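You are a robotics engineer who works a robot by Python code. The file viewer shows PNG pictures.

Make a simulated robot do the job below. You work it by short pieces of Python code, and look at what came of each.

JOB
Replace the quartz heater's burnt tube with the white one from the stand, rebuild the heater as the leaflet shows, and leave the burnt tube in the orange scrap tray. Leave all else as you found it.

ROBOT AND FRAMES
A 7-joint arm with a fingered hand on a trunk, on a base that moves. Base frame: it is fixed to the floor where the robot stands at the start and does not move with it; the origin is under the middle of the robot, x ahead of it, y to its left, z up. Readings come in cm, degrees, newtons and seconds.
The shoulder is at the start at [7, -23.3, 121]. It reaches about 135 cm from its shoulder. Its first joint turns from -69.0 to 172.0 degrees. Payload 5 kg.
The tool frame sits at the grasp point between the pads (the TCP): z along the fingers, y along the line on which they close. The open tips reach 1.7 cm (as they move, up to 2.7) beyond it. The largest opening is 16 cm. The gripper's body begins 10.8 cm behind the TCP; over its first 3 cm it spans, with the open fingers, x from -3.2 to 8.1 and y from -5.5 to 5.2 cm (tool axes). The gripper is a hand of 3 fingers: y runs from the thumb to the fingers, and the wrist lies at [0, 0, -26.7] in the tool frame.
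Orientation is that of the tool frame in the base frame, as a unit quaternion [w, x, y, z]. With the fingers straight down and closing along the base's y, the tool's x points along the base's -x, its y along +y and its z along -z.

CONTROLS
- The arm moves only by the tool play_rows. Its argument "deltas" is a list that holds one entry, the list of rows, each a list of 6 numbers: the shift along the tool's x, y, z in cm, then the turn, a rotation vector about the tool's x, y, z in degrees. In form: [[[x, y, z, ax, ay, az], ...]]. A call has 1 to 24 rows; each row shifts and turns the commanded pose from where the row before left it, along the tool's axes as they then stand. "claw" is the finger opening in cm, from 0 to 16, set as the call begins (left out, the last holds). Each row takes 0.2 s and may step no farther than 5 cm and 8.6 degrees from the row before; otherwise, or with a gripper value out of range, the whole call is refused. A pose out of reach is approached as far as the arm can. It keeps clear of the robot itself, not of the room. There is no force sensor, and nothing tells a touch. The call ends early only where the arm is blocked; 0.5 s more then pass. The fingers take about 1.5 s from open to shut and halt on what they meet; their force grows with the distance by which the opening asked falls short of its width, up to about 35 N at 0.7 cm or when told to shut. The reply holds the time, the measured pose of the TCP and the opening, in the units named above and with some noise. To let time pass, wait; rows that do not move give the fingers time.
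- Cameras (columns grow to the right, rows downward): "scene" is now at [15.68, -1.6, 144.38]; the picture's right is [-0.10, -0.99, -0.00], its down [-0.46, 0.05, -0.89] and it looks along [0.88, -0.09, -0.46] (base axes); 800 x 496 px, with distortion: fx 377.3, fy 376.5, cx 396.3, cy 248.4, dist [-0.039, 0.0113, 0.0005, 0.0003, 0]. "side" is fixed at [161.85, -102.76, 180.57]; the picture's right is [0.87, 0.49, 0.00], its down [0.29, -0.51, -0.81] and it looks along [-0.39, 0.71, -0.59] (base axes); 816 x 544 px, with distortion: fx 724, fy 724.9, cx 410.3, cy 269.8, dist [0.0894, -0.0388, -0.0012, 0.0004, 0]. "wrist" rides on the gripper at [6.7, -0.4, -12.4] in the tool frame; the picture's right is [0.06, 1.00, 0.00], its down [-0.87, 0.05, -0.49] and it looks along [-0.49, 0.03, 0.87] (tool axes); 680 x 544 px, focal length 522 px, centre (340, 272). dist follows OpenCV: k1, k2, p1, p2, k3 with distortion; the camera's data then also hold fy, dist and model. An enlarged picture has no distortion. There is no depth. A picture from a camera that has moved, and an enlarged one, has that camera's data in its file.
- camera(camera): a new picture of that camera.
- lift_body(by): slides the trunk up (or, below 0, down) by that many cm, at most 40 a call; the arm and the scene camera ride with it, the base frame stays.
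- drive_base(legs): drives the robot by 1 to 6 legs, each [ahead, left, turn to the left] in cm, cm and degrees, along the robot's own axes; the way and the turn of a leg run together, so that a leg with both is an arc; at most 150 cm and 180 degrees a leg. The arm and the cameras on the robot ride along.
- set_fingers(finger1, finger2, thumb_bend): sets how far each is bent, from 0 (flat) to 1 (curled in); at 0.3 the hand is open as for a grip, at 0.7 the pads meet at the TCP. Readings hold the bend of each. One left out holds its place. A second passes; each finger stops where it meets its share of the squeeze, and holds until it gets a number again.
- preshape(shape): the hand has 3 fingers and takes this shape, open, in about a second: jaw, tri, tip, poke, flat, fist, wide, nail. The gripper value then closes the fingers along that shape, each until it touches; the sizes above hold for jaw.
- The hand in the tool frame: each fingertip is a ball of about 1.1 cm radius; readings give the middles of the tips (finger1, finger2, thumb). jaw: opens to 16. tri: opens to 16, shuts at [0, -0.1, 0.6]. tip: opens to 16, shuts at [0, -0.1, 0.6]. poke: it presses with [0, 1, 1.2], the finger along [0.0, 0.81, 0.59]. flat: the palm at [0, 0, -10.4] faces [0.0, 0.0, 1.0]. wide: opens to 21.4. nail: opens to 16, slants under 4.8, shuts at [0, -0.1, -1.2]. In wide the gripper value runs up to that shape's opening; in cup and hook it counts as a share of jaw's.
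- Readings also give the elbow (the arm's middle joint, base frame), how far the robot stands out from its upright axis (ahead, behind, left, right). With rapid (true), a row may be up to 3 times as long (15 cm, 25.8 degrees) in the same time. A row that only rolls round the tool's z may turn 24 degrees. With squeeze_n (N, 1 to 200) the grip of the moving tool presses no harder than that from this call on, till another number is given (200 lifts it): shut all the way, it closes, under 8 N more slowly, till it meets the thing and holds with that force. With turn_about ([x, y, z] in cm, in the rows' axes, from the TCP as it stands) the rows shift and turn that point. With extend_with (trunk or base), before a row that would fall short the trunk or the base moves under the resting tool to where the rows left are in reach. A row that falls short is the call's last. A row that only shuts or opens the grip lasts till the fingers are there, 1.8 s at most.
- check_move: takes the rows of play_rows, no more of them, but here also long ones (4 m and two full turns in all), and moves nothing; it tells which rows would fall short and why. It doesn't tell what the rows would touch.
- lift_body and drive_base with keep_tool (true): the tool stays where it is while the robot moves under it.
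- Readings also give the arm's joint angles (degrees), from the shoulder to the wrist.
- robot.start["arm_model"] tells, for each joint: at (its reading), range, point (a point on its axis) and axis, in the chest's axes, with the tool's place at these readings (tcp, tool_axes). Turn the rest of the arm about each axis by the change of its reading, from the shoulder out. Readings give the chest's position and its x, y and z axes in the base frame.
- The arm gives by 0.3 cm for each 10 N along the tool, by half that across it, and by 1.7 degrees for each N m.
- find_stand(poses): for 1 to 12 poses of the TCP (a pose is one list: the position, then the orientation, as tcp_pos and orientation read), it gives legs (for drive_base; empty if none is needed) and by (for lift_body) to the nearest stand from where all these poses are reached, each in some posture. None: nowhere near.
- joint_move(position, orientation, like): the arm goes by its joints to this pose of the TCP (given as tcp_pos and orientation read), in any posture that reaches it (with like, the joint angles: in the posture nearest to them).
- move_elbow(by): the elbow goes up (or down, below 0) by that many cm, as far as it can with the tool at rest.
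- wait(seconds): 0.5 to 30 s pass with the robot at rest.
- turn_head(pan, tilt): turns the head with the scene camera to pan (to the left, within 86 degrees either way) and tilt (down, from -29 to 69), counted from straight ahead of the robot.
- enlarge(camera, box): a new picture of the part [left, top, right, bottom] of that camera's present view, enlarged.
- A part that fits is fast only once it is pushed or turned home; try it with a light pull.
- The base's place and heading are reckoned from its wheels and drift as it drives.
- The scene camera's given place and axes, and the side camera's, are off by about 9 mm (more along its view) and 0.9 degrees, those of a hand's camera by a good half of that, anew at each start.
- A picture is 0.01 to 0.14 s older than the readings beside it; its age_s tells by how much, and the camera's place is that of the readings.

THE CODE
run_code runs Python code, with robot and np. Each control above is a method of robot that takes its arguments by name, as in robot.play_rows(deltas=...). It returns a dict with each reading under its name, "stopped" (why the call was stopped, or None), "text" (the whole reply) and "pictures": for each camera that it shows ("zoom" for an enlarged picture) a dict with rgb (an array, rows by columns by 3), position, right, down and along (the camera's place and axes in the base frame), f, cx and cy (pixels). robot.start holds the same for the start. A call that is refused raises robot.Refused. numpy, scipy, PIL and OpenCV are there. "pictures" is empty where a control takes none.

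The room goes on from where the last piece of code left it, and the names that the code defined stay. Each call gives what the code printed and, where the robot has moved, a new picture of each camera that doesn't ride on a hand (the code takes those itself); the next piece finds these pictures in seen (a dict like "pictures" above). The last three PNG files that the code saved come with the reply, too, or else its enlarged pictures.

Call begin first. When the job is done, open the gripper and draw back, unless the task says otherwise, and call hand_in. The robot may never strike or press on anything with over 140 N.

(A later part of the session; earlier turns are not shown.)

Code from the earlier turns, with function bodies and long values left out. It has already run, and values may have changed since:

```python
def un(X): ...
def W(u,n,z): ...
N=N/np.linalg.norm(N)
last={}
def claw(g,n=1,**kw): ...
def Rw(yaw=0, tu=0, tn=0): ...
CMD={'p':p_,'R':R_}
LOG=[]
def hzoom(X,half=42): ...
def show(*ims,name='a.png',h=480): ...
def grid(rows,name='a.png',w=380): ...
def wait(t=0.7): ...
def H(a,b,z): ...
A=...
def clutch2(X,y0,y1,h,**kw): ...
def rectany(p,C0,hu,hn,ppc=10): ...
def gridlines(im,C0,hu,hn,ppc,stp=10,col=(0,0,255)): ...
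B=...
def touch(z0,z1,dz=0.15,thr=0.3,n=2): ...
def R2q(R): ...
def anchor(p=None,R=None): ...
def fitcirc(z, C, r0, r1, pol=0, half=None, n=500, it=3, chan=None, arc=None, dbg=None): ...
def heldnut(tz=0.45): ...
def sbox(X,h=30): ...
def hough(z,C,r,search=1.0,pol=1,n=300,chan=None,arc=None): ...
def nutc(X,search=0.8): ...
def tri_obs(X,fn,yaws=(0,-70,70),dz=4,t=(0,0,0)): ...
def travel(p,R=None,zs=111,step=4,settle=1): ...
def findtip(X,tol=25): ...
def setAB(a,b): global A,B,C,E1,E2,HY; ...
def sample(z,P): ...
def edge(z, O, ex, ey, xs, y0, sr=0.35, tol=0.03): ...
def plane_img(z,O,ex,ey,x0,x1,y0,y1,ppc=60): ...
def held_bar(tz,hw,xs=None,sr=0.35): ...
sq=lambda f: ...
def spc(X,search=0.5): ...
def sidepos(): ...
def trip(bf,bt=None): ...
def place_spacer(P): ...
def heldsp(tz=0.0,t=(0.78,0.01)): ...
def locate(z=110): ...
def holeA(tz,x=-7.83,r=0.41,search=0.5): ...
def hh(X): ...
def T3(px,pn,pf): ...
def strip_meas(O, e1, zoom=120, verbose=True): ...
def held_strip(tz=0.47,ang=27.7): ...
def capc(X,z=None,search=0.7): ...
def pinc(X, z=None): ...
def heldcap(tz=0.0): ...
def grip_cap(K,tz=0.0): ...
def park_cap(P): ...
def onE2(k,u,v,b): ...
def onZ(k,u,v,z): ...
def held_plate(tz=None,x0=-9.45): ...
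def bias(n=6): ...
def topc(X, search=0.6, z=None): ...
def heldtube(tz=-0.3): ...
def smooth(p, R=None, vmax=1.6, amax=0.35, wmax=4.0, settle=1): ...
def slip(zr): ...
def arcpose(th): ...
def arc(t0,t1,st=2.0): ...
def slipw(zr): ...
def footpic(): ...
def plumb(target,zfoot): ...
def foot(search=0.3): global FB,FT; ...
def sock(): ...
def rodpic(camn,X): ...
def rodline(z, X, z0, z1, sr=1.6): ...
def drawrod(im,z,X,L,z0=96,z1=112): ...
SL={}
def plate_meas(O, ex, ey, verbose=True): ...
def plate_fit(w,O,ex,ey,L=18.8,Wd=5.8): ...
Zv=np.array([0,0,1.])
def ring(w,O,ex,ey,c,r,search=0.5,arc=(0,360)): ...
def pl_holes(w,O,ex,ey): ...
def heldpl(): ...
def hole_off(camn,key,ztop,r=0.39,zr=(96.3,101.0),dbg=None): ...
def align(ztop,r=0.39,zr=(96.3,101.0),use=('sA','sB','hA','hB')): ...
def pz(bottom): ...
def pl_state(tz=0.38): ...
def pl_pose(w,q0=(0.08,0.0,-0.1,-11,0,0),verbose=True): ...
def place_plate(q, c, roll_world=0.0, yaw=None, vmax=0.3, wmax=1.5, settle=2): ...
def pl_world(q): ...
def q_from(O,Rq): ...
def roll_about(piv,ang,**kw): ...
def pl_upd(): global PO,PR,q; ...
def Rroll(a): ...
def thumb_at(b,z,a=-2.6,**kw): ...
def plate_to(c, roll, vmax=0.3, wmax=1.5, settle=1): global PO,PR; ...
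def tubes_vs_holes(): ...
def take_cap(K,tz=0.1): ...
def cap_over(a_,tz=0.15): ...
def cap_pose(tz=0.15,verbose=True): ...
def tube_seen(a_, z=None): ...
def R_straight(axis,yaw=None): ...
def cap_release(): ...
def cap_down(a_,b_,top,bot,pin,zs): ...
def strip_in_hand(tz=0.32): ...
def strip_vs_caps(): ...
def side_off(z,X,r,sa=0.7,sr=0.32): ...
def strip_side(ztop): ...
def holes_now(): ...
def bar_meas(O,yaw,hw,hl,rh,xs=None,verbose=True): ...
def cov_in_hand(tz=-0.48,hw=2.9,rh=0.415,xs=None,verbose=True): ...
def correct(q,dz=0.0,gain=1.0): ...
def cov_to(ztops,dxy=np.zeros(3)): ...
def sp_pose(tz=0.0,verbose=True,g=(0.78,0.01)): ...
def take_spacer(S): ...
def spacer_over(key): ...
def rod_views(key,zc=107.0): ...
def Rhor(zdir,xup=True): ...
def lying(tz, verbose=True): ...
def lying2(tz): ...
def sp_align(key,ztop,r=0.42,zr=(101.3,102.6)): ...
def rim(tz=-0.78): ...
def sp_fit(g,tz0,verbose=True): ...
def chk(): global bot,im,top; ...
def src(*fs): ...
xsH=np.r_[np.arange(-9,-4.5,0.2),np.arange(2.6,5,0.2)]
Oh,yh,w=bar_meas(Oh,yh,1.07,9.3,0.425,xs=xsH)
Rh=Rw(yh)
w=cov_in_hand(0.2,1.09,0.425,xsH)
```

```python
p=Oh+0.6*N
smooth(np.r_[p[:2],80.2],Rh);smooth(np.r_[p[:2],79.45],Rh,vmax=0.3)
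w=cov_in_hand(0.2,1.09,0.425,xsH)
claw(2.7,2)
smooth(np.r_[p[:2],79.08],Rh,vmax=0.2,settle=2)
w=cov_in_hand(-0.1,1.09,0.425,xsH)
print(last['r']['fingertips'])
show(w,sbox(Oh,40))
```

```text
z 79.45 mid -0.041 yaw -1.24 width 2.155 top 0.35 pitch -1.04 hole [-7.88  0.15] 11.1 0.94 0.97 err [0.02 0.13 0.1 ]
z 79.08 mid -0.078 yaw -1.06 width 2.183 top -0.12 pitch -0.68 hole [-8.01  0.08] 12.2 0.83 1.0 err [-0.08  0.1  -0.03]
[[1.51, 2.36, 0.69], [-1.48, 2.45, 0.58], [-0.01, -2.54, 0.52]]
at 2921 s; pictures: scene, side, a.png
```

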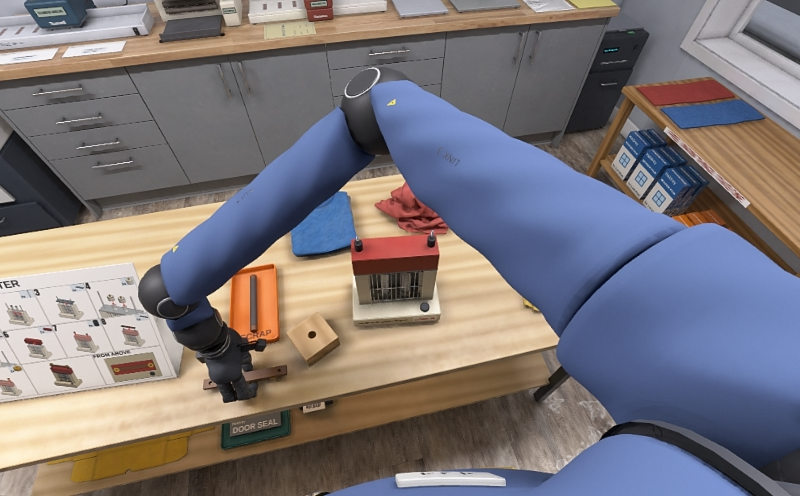

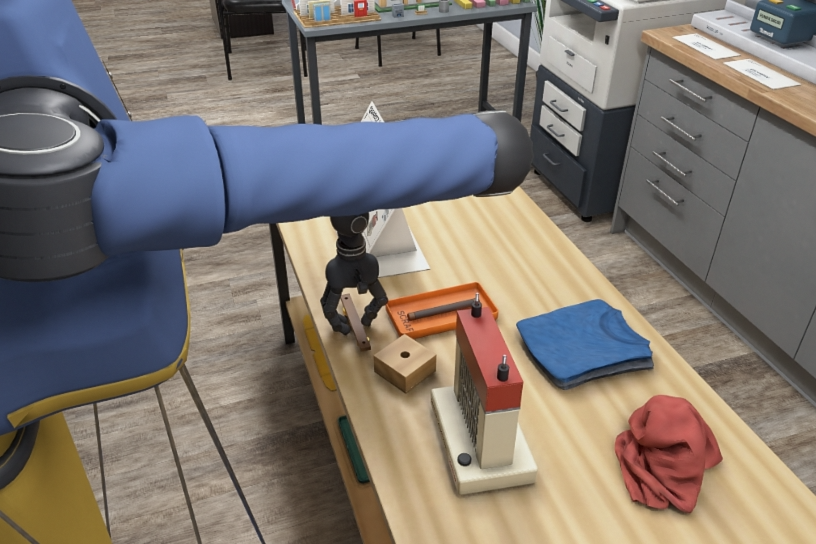

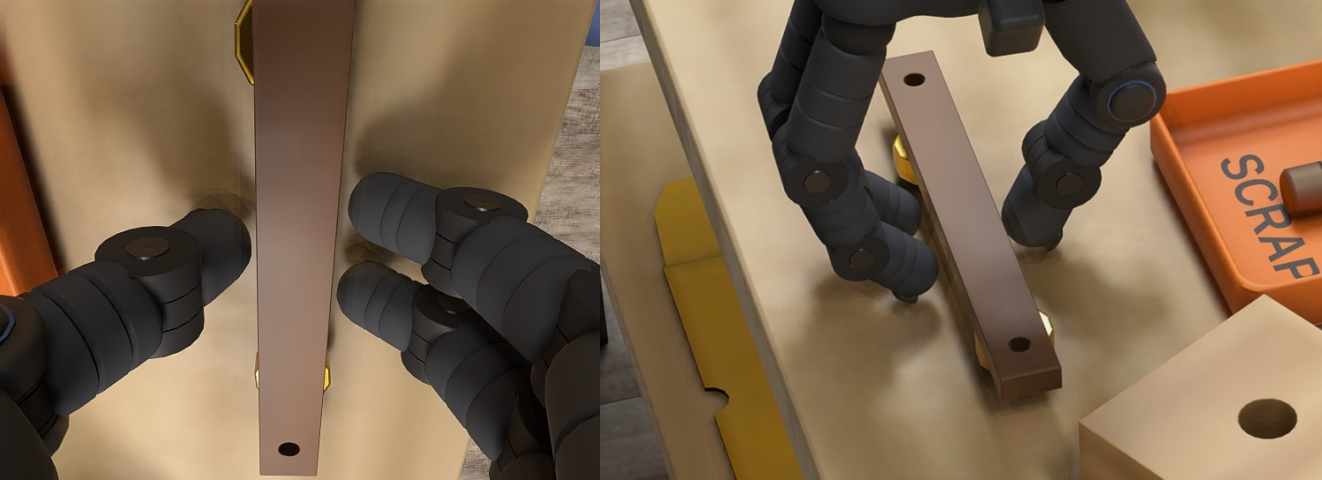

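```python
smooth(CMD['p']-0.12*Rh[:,0]+0.04*Zv,Rh)
for g in (2.1,1.7):
    r=claw(g,2);print(g,r['finger_gap'],r['fingertips'])
    w=cov_in_hand(-0.05,1.09,0.425,xsH)
smooth(CMD['p']+0.6*Zv);wait(1.5);w=cov_in_hand(-0.05,1.09,0.425,xsH)
smooth(CMD['p']+1.0*Zv)
for i in range(3):
    wait(2);w=cov_in_hand(-0.05,1.09,0.425,xsH);print(last['r']['fingertips'])
show(w,sbox(Oh,40))
```

```text
2.1 2.18 [[1.49, 1.93, 0.6], [-1.58, 1.98, 0.61], [0.0, -2.0, 0.39]]
z 79.12 mid 0.071 yaw 0.26 width 2.190 top -0.11 pitch -0.91 hole [-8.04  0.06] 11.6 0.94 1.0 err [-0.07  0.12  0.03]
1.7 2.09 [[1.53, 1.84, 0.5], [-1.58, 1.9, 0.59], [0.02, -1.93, 0.4]]
z 79.12 mid 0.054 yaw 0.25 width 2.184 top -0.07 pitch -1.02 hole [-7.99  0.05] 12.6 0.94 0.97 err [-0.07  0.12  0.04]
z 79.72 mid 0.020 yaw 0.30 width 2.172 top -0.00 pitch -1.30 hole [-7.94  0.  ] 12.4 1.0 1.0 err [-0.04  0.08  0.02]
z 80.72 mid 0.027 yaw 0.35 width 2.171 top 0.00 pitch -1.30 hole [-7.94  0.  ] 12.3 1.0 1.0 err [ 0.01  0.13 -0.03]
[[1.5, 1.9, 0.57], [-1.58, 1.9, 0.59], [-0.01, -1.96, 0.46]]
z 80.72 mid 0.024 yaw 0.34 width 2.169 top 0.01 pitch -1.42 hole [-7.94  0.  ] 12.4 1.0 1.0 err [ 0.01  0.13 -0.03]
[[1.5, 1.9, 0.57], [-1.58, 1.9, 0.59], [-0.01, -1.96, 0.46]]
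z 80.72 mid 0.025 yaw 0.34 width 2.170 top 0.01 pitch -1.47 hole [-7.94  0.  ] 12.1 1.0 1.0 err [ 0.01  0.13 -0.03]
[[1.5, 1.9, 0.57], [-1.58, 1.9, 0.59], [-0.01, -1.96, 0.46]]
at 2934 s; pictures: scene, side, a.png
```

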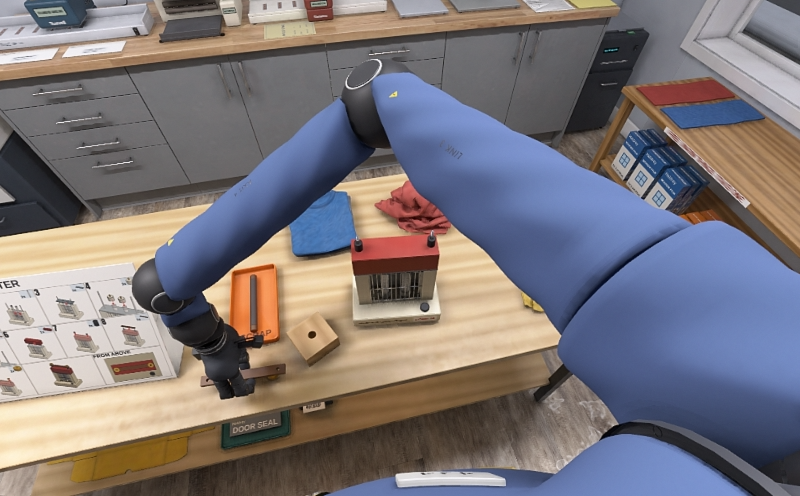

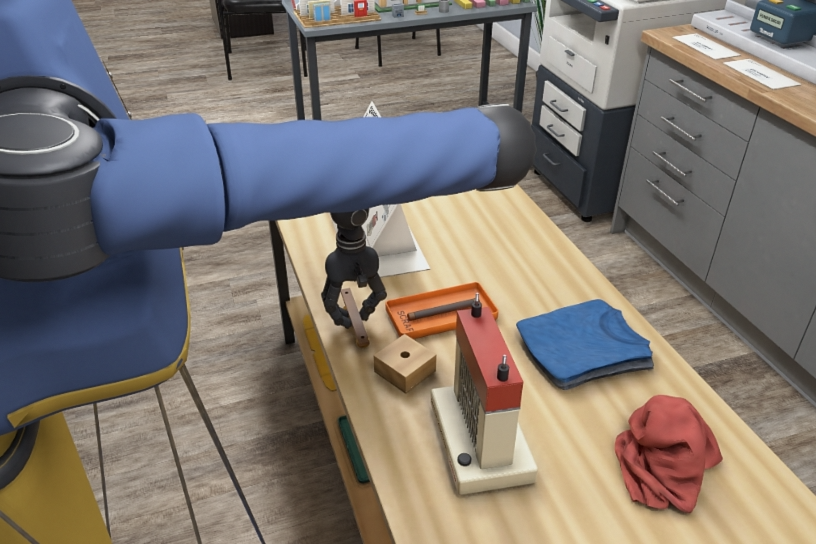

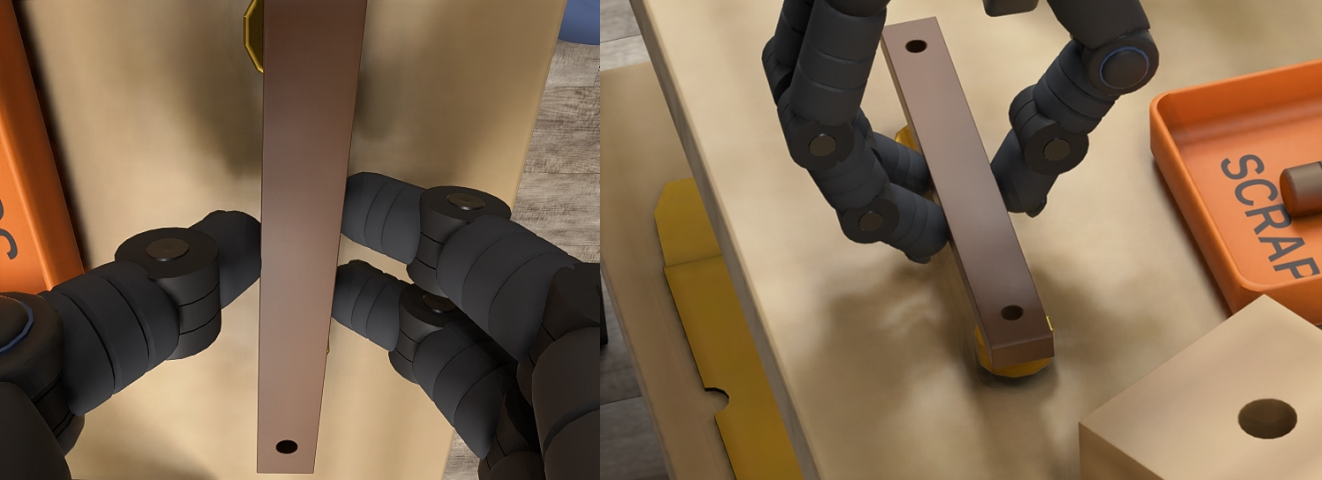

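```python
def hchk():
    w=cov_in_hand(-0.05,1.09,0.425,xsH);m,yw,zt,pt,c=last['cov'];assert abs(m)<0.3 and abs(zt)<0.4 and abs(yw)<3,'handle moved';return w
smooth(np.r_[CMD['p'][:2],84]);hchk()
smooth(W(73,64,86));hchk()
smooth(W(80,68,109),Rw(-5),vmax=2.0);hchk()
smooth(H(0,0,109),Rw(HY),vmax=2.0,settle=3);w=hchk()
show(w,sbox(H(0,0,106),60),hzoom(H(0,0,106),60))
```

```text
z 84.00 mid 0.023 yaw 0.33 width 2.194 top -0.13 pitch -0.34 hole [-7.94  0.  ] 12.3 1.0 1.0 err [0.17 0.06 0.18]
z 86.00 mid 0.028 yaw 0.25 width 2.180 top -0.05 pitch 0.68 hole [-7.94  0.  ] 12.5 1.0 1.0 err [0.1  0.08 0.04]
z 109.00 mid 0.021 yaw 0.34 width 2.194 top -0.13 pitch -0.45 hole [-7.94  0.  ] 13.9 0.74 0.83 err [0.1  0.08 0.12]
z 109.00 mid 0.003 yaw 0.33 width 2.168 top 0.02 pitch 0.06 hole [-7.94  0.  ] 14.4 0.86 0.83 err [-0.01  0.07  0.15]
at 2949 s; pictures: scene, side, a.png
```

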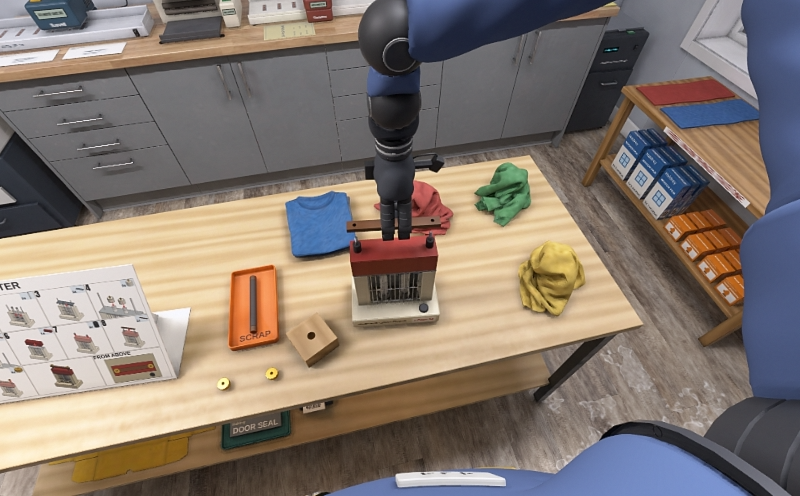

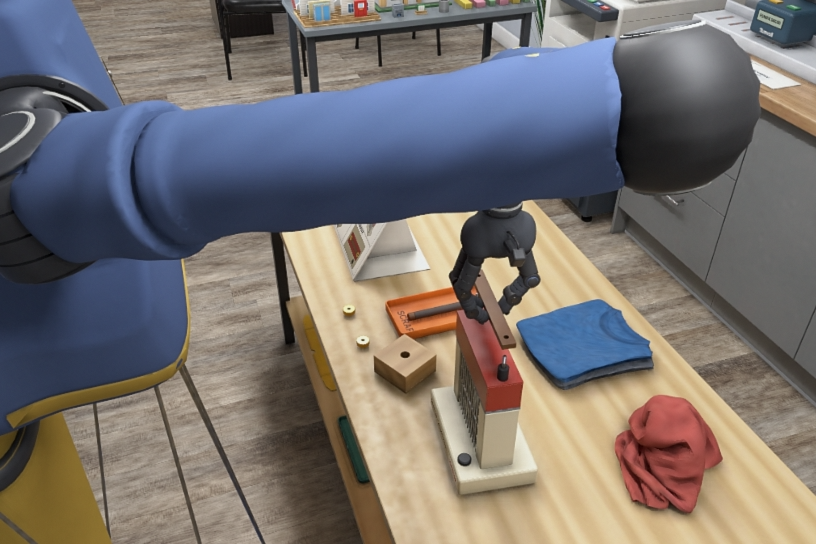

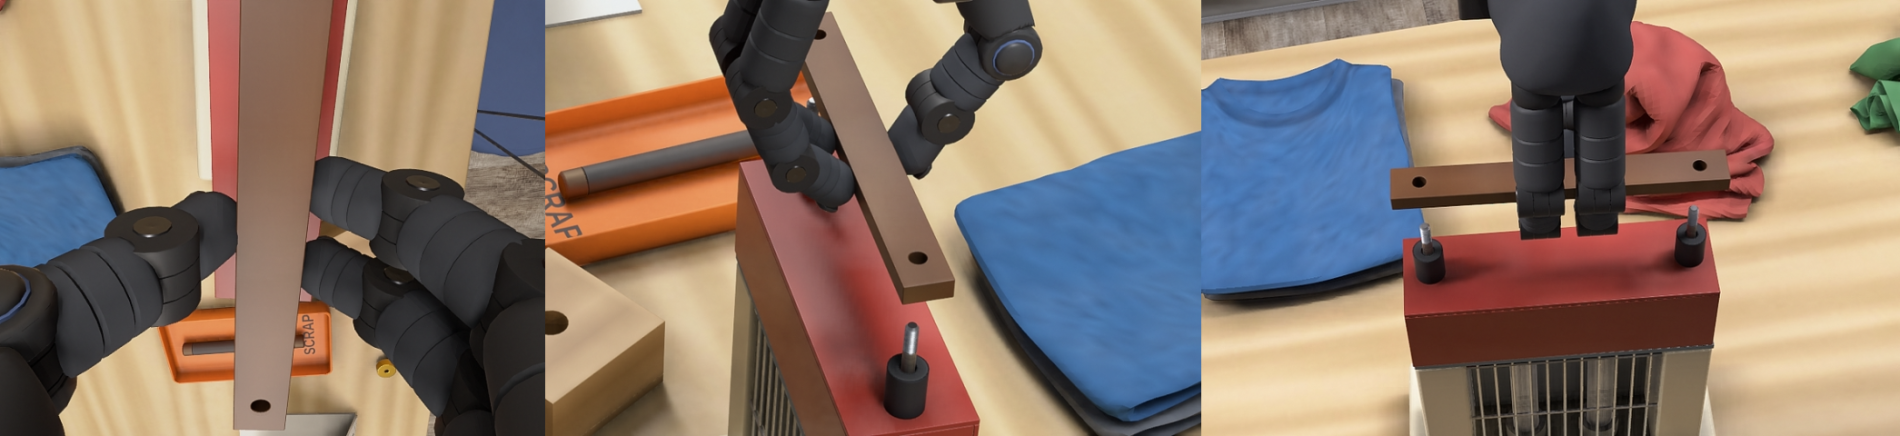

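```python
smooth(H(0.1,0,107.15),Rw(HY-0.3),settle=3);w=hchk()
q,dbg=align(107.2,0.425,zr=(103.3,104.5))
grid([dbg[:2],dbg[2:]],w=700)
```

```text
z 107.15 mid 0.004 yaw 0.34 width 2.169 top 0.01 pitch 0.40 hole [-7.94 -0.  ] 14.8 0.86 0.8 err [-0.07  0.16  0.01]
sA across 0.062 along -0.05 score 7.6 rod -0.76 0.002 [0.3  0.95]
sB across -0.066 along 0.06 score 8.4 rod -0.71 0.002 [0.36 0.93]
hA across 0.038 along -1.63 score 6.7 rod -0.05 -0.006 [0.99 0.1 ]
hB across -0.370 along 0.58 score 7.6 rod 1.01 -0.006 [ 0.98 -0.21]
part off: E1 -0.180 E2 0.093 yaw -0.37 res [ 0.02  0.04 -0.2   0.18]
at 2951 s; pictures: scene, side, a.png
```

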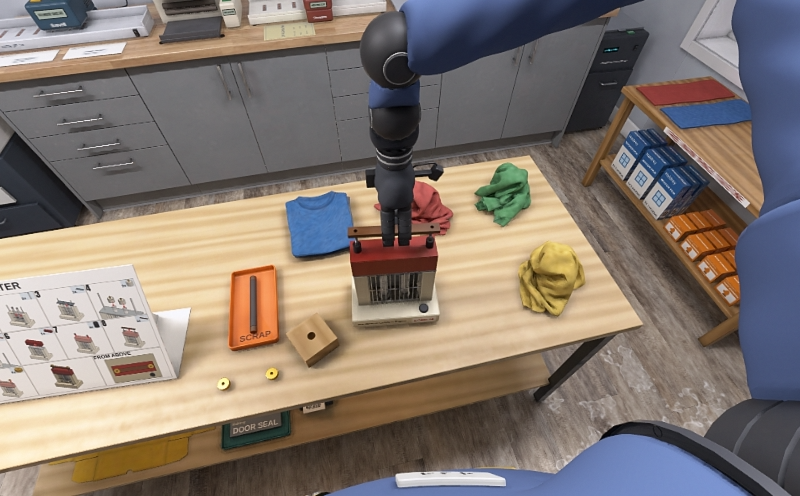

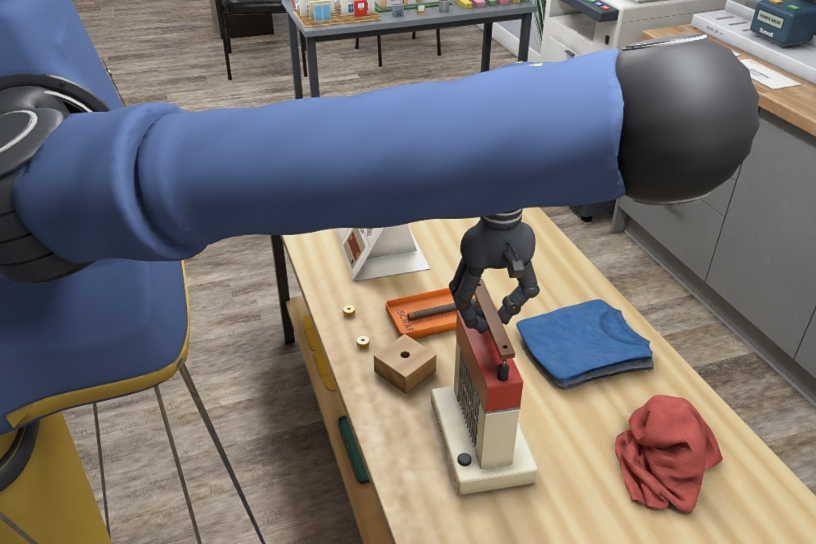

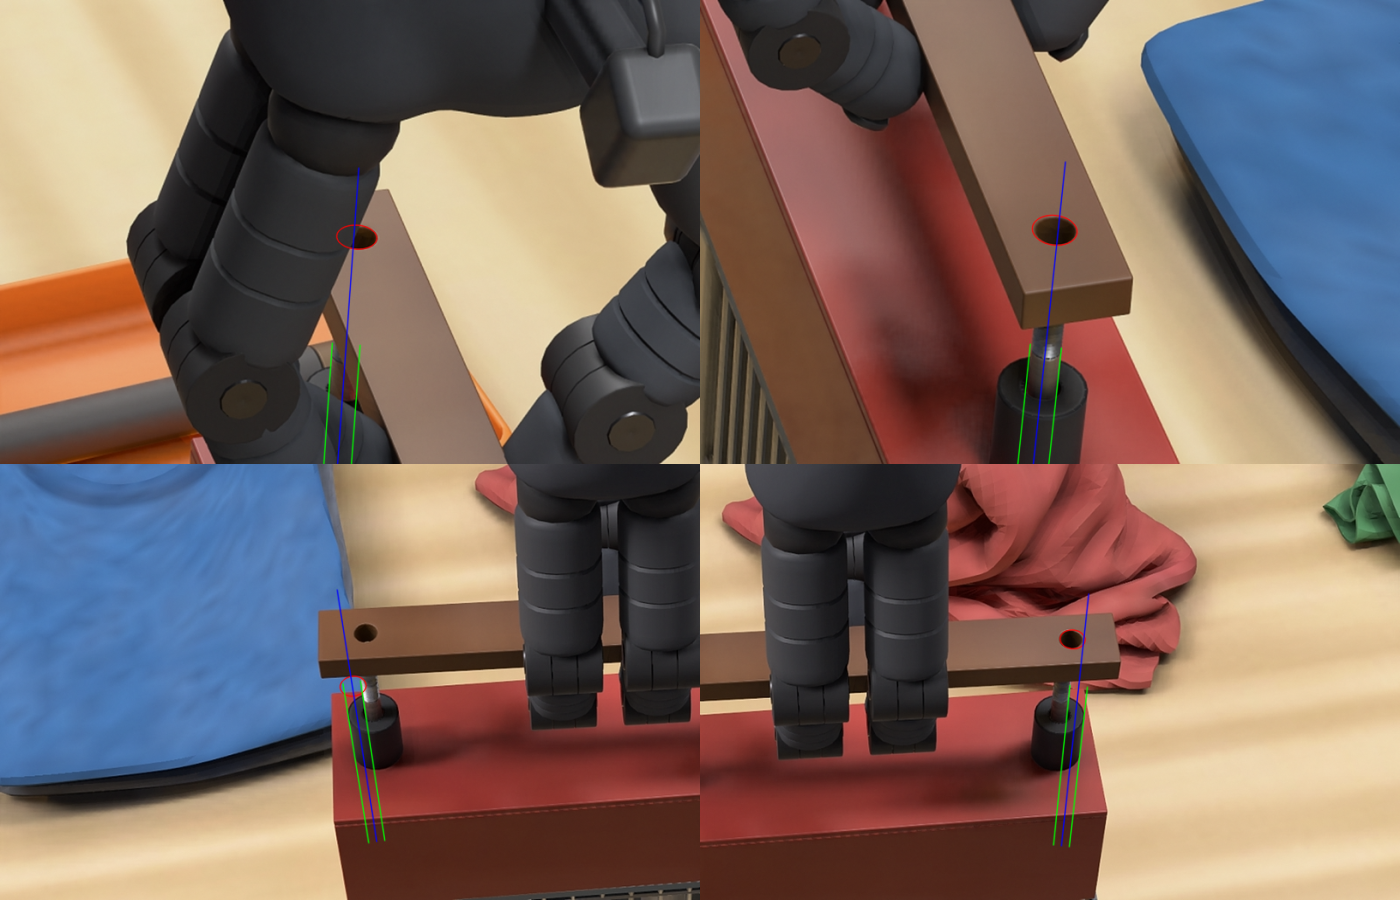

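```python
ims=[]
for key,X in (('A',A),('B',B)):
    z=hzoom(np.r_[X[:2],105.5],20)
    v=X-np.array(z['position']);e=np.cross(v,Zv);e/=np.linalg.norm(e)
    if e@E1<0:e=-e
    im=plane_img(z,np.r_[X[:2],0],e,Zv,-1.5,2.5,101.5,109,ppc=110)
    ims.append(im);print(key,e@E1,e@E2)
show(*ims,h=825)
```

```text
A 0.9949825882481177 0.1000482337828951
B 0.977964361558909 -0.20877190309204835
at 2951 s; pictures: a.png
```

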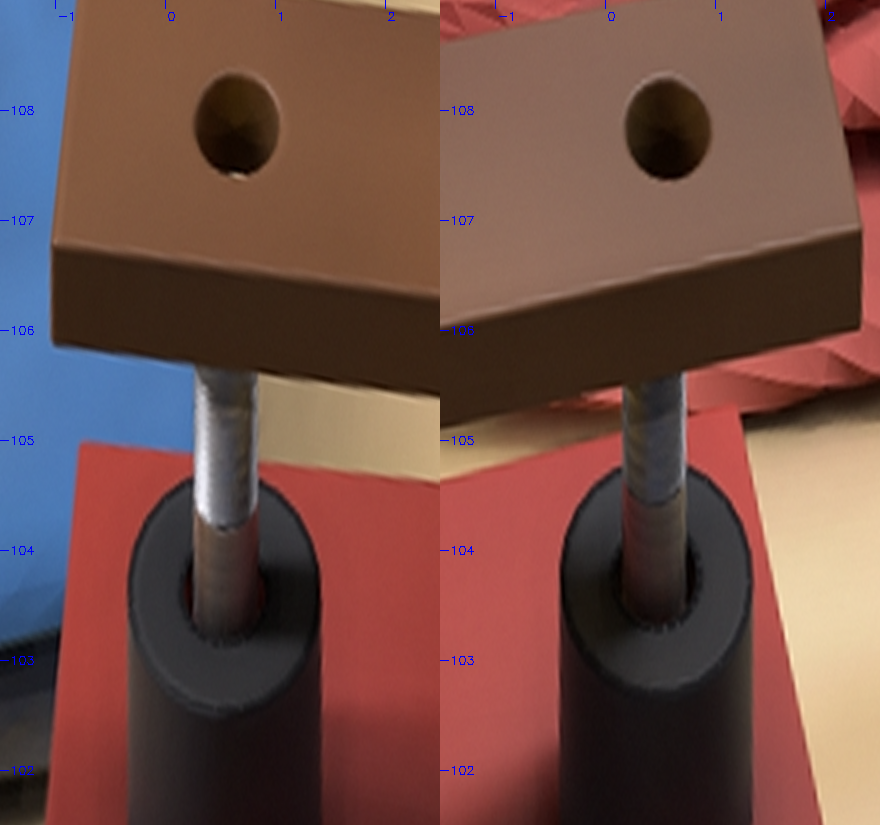

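```python
def vviews(z0=101.5,z1=109,ppc=100,keys='AB',h=750):
    ims=[]
    for camn in ('scene','side'):
        for key in keys:
            X=A if key=='A' else B
            if camn=='scene':
                z=hzoom(np.r_[X[:2],(z0+z1)/2],20);x0=0.5
            else:
                X=SL[key][0];x0=-0.75;z=sbox(np.r_[X[:2],(z0+z1)/2+0.5]+x0*SL[key][1][2],24)
            v=X-np.array(z['position']);e=np.cross(v,Zv);e/=np.linalg.norm(e)
            if e@(E1+E2)<0:e=-e
            dz=0.5 if camn=='scene' else 1.2
            im=plane_img(z,np.r_[X[:2],0]+x0*e,e,Zv,-2,2,z0+dz,z1+dz,ppc=ppc)
            ims.append(im)
    show(*ims,h=h);return ims
correct(np.array([0.12,-0.04,-0.2]),dz=-0.25)
ims=vviews(101.5,108.3,h=680)
```

```text
at 2952 s; pictures: scene, side, a.png
```

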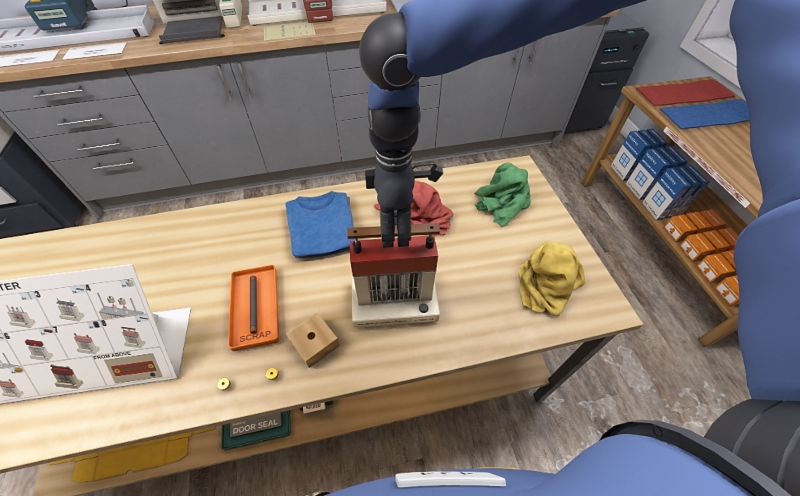

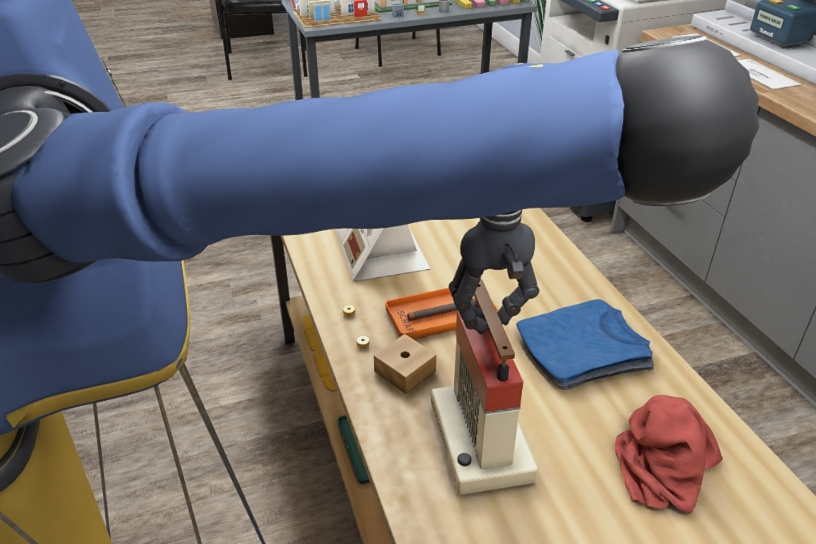

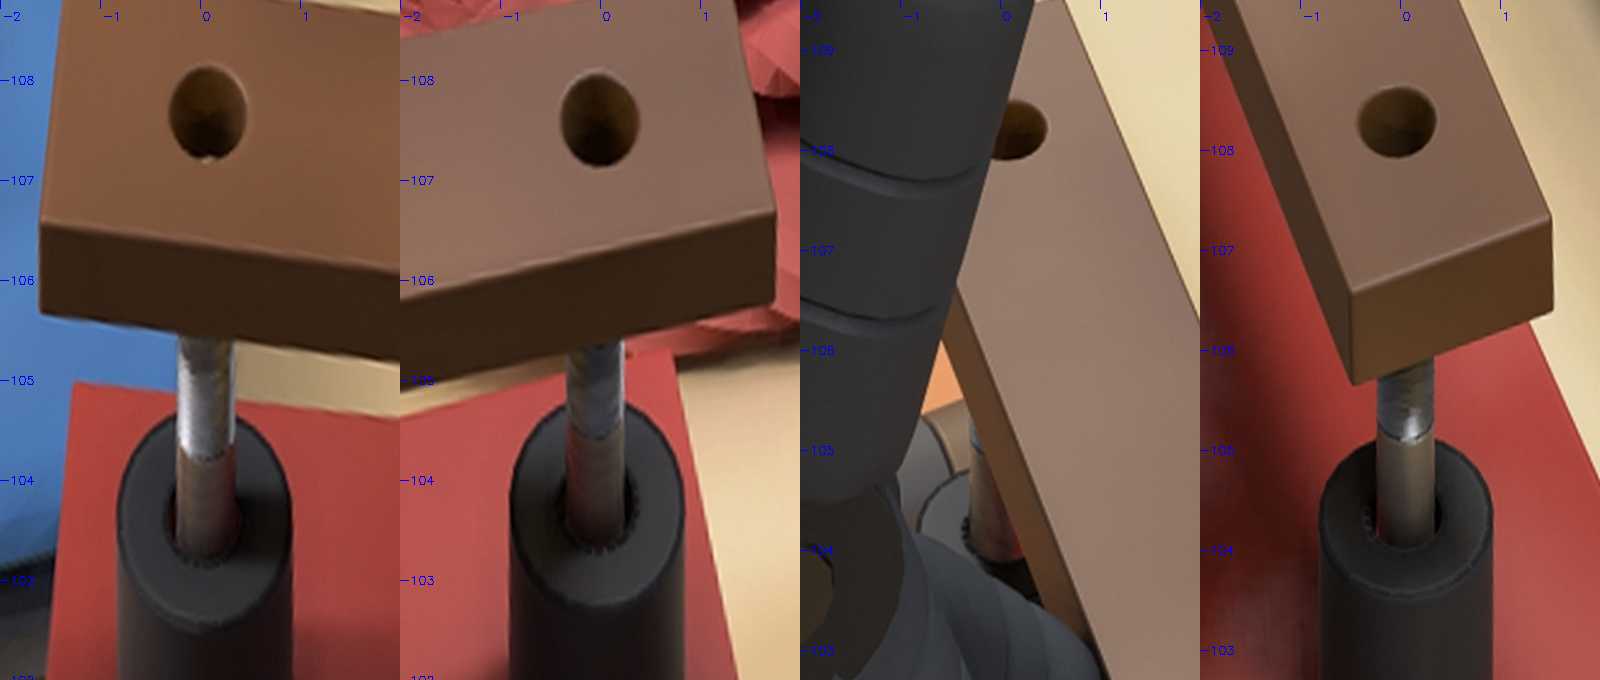

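```python
correct(np.array([0.03,-0.01,-0.65]),dz=-0.15)
ims=vviews(101.5,108.3,h=680)
```

```text
at 2953 s; pictures: scene, side, a.png
```

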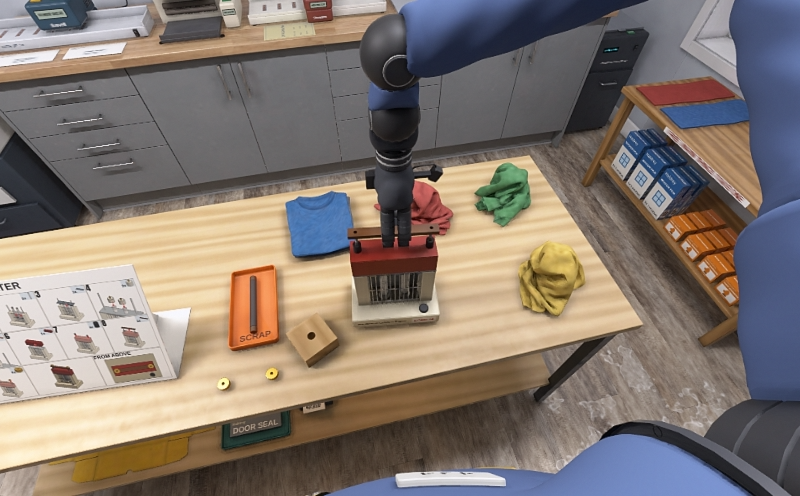

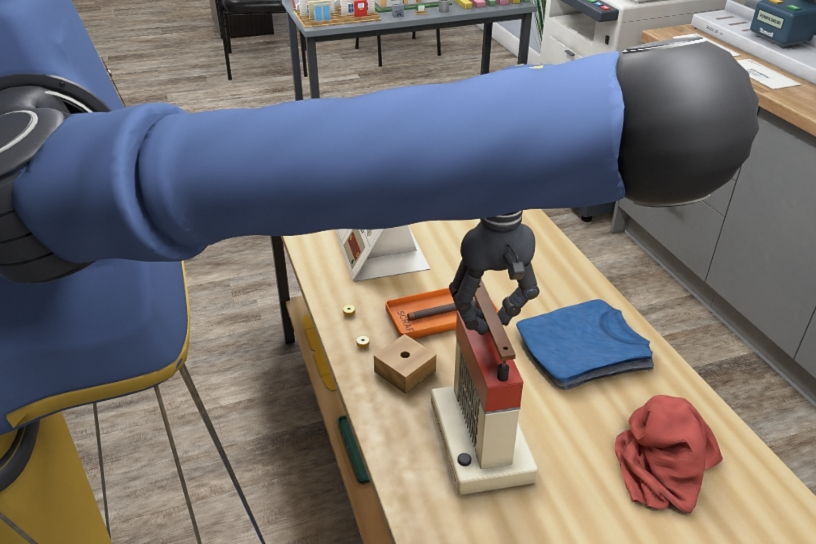

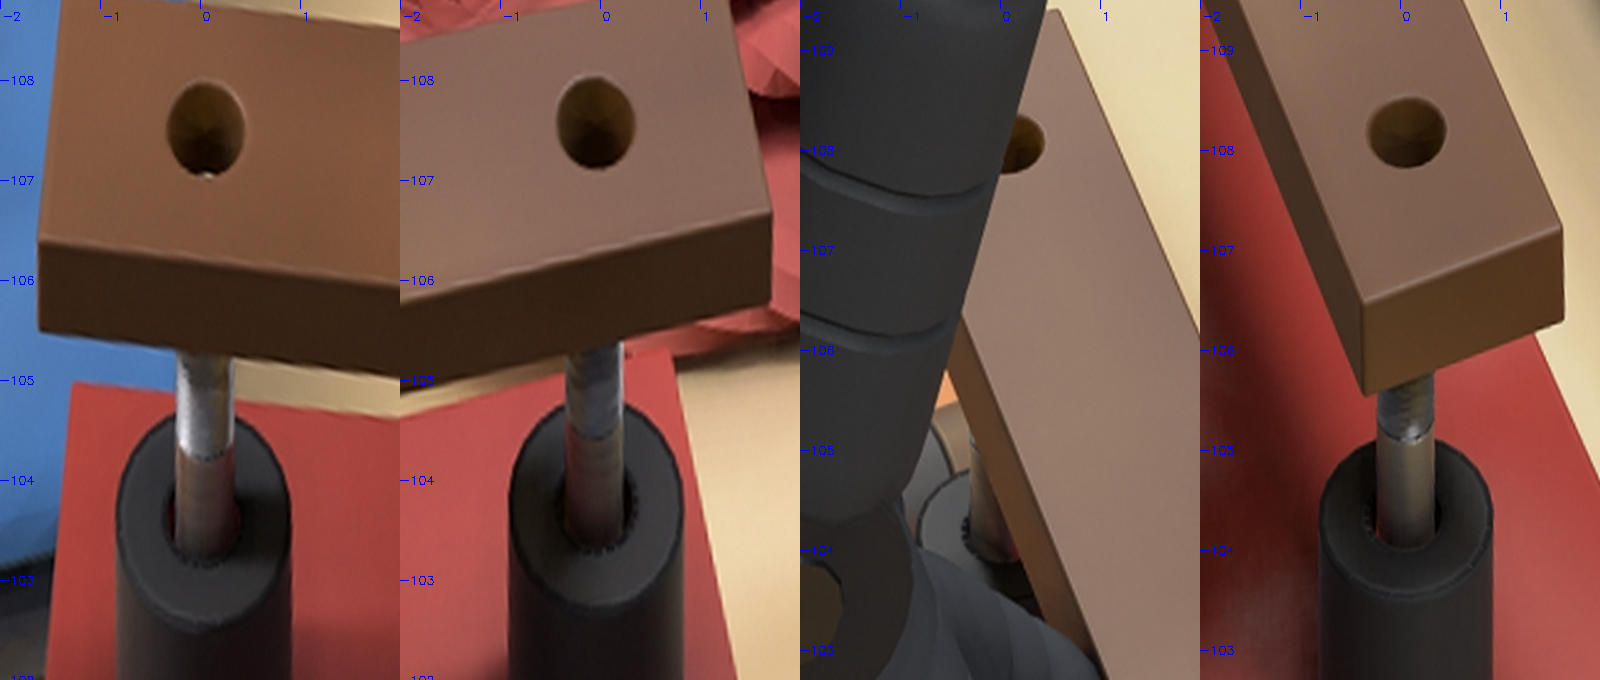

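```python
correct(np.array([0.0,0.03,-0.15]),dz=-0.1)
w=hchk();c0=last['cov'][4].copy()
for i in range(5):
    smooth(CMD['p']-0.22*Zv,settle=2);w=hchk()
    if abs(last['cov'][4][0]-c0[0])>0.12: print('shift');break
ims=vviews(101.5,108.3,h=680)
```

```text
z 106.65 mid 0.006 yaw 0.35 width 2.169 top 0.01 pitch 0.45 hole [-7.94 -0.  ] 14.3 0.89 0.8 err [0.03 0.21 0.14]
z 106.43 mid 0.009 yaw 0.32 width 2.159 top 0.07 pitch 0.91 hole [-7.94 -0.  ] 14.1 0.86 0.97 err [0.05 0.19 0.13]
z 106.21 mid 0.009 yaw 0.32 width 2.164 top 0.04 pitch 0.91 hole [-7.94 -0.  ] 14.1 0.91 0.94 err [-0.    0.24  0.15]
z 105.99 mid 0.009 yaw 0.37 width 2.168 top 0.02 pitch 0.68 hole [-7.94 -0.01] 14.1 0.94 0.89 err [-0.05  0.14  0.04]
z 105.77 mid 0.012 yaw 0.32 width 2.164 top 0.04 pitch 1.02 hole [-7.94 -0.01] 14.3 0.89 0.89 err [-0.09  0.19  0.22]
z 105.55 mid 0.012 yaw 0.36 width 2.164 top 0.04 pitch 0.85 hole [-7.96 -0.01] 13.9 0.86 0.94 err [-0.13  0.3   0.11]
at 2959 s; pictures: scene, side, a.png
```

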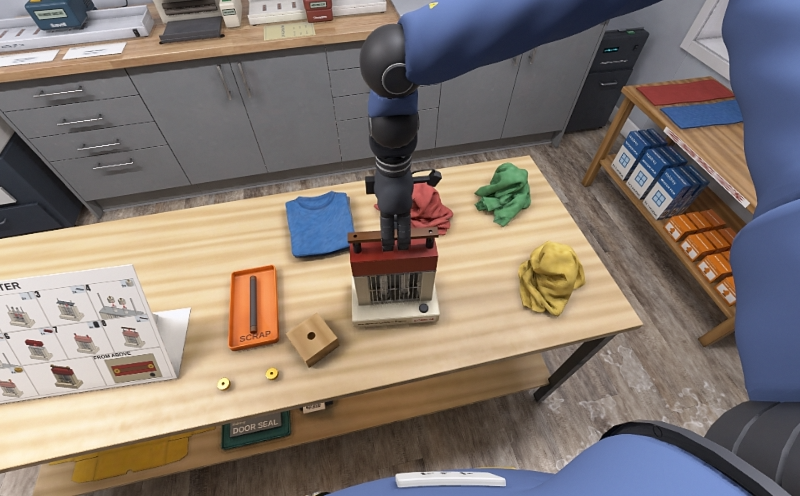

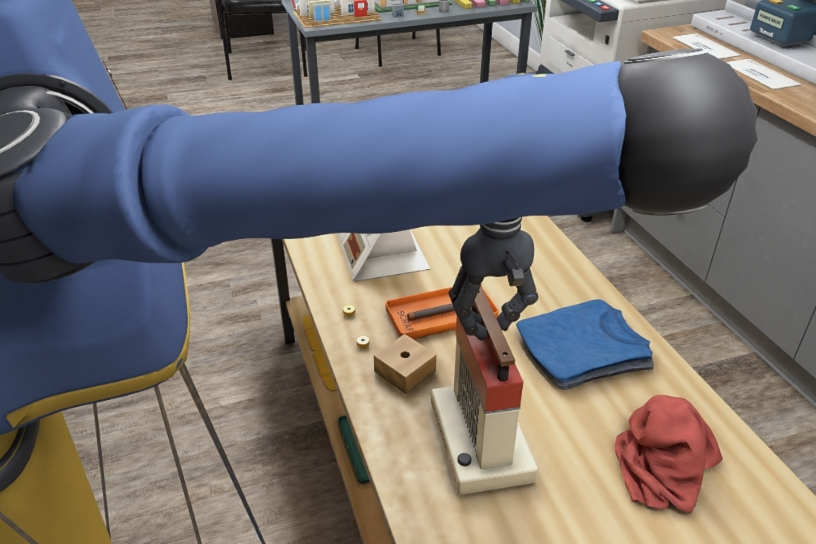

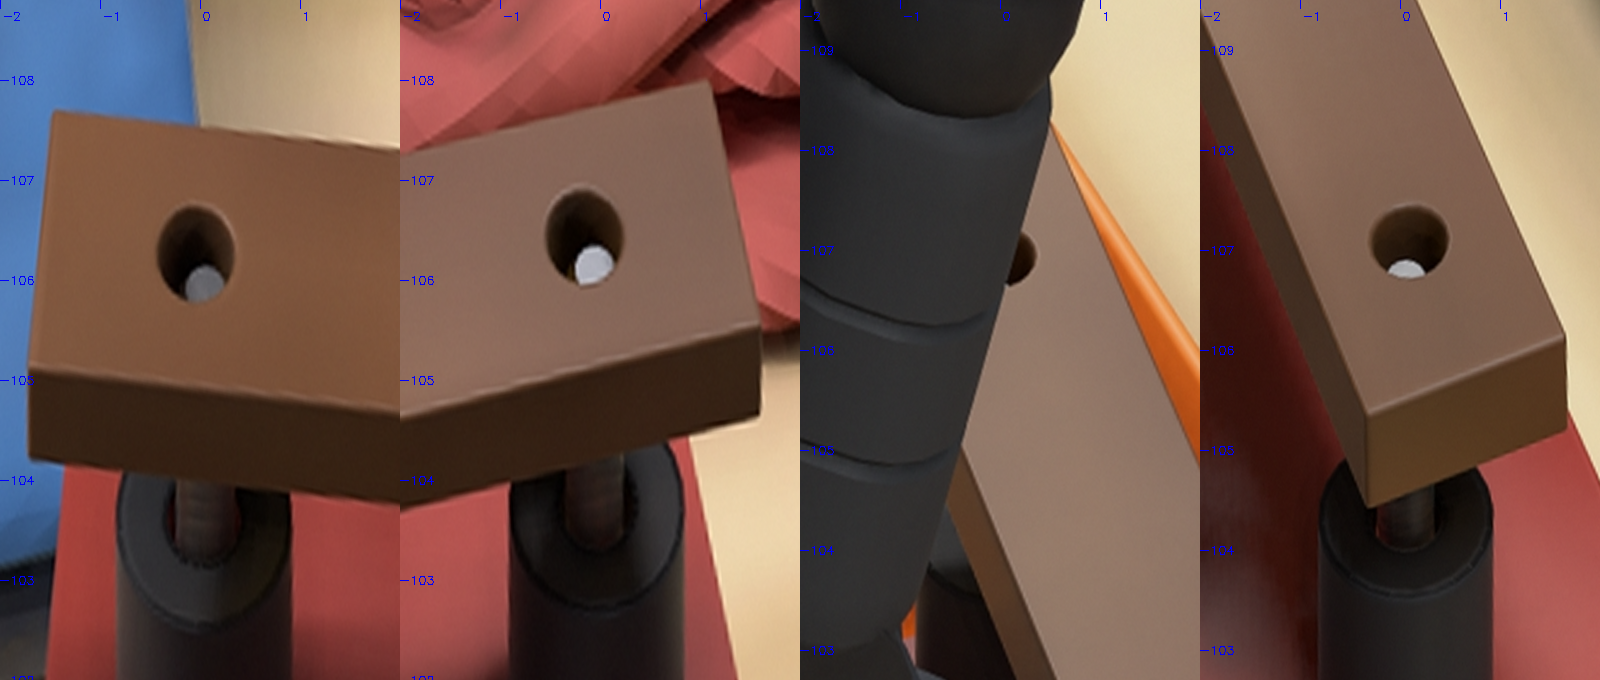

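```python
correct(np.array([-0.09,0.05,0.0]),dz=-0.05)
for i in range(6):
    smooth(CMD['p']-0.25*Zv+0.012*E1-0.01*E2,settle=2);w=hchk()
    if abs(last['cov'][4][0]-c0[0])>0.12: print('shift');break
ims=vviews(100.5,107.3,h=680)
```

```text
z 105.25 mid 0.011 yaw 0.33 width 2.174 top -0.02 pitch 0.57 hole [-7.94 -0.01] 13.1 0.94 0.83 err [-0.02  0.1  -0.01]
z 105.00 mid 0.014 yaw 0.34 width 2.160 top 0.06 pitch 0.96 hole [-7.98 -0.02] 13.3 0.97 0.71 err [-0.05  0.05  0.17]
z 104.75 mid 0.018 yaw 0.66 width 2.144 top 0.16 pitch -0.74 hole [-7.96 -0.05] 11.9 0.89 0.74 err [-0.02  0.08  0.18]
z 104.50 mid 0.013 yaw 0.70 width 2.150 top 0.12 pitch -1.13 hole [-8.02 -0.06] 10.9 0.83 0.74 err [0.05 0.1  0.26]
z 104.25 mid 0.007 yaw 0.67 width 2.151 top 0.12 pitch -0.51 hole [-8.02 -0.07] 10.7 0.89 0.83 err [-0.02  0.03  0.22]
z 104.00 mid -0.002 yaw 0.64 width 2.152 top 0.11 pitch -0.57 hole [-7.98 -0.07] 11.1 0.86 0.89 err [-0.06  0.1   0.35]
at 2965 s; pictures: scene, side, a.png
```

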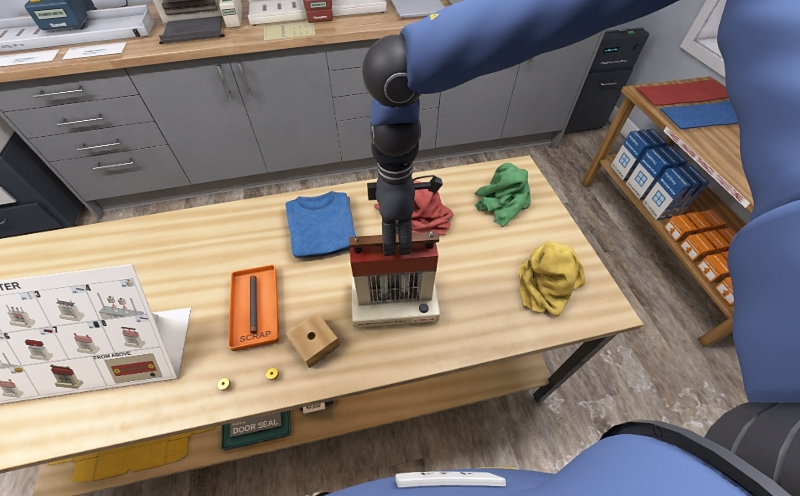

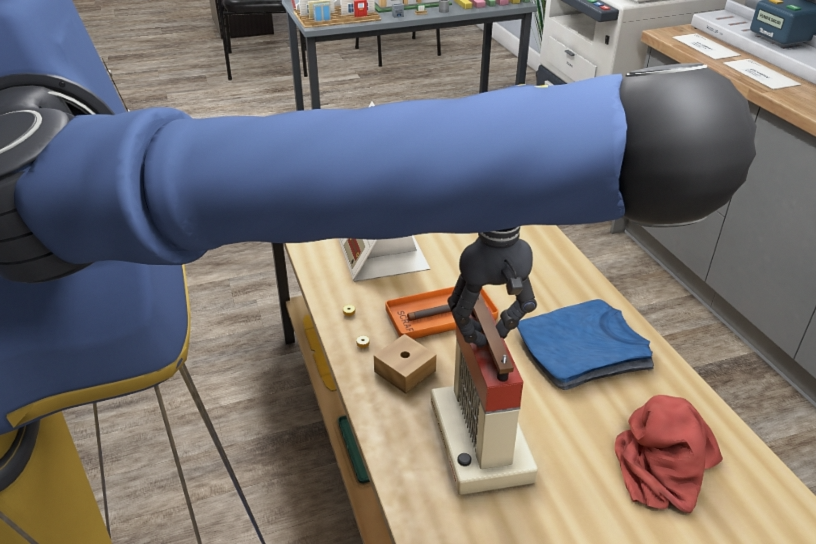

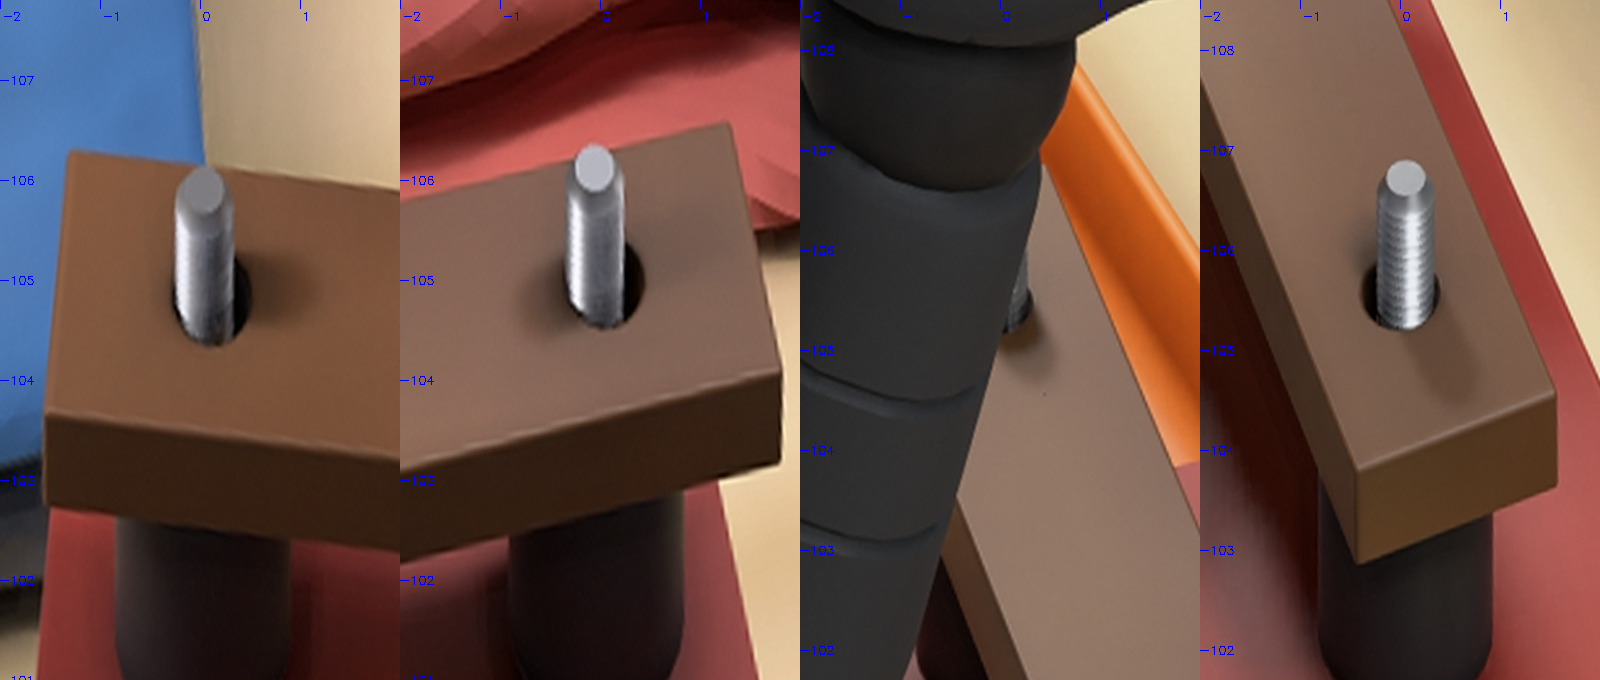

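```python
smooth(CMD['p']-0.2*Zv-0.08*E1+0.03*E2,settle=2);w=hchk()
claw(2.3,1);claw(3.5,2)
smooth(CMD['p']+5*Zv)
claw(8,1)
ims=vviews(100.5,107.3,h=680)
```

```text
z 103.80 mid -0.000 yaw 0.66 width 2.149 top 0.13 pitch -0.51 hole [-8.03 -0.08] 10.9 0.77 0.8 err [-0.02  0.05  0.1 ]
at 2971 s; pictures: scene, side, a.png
```

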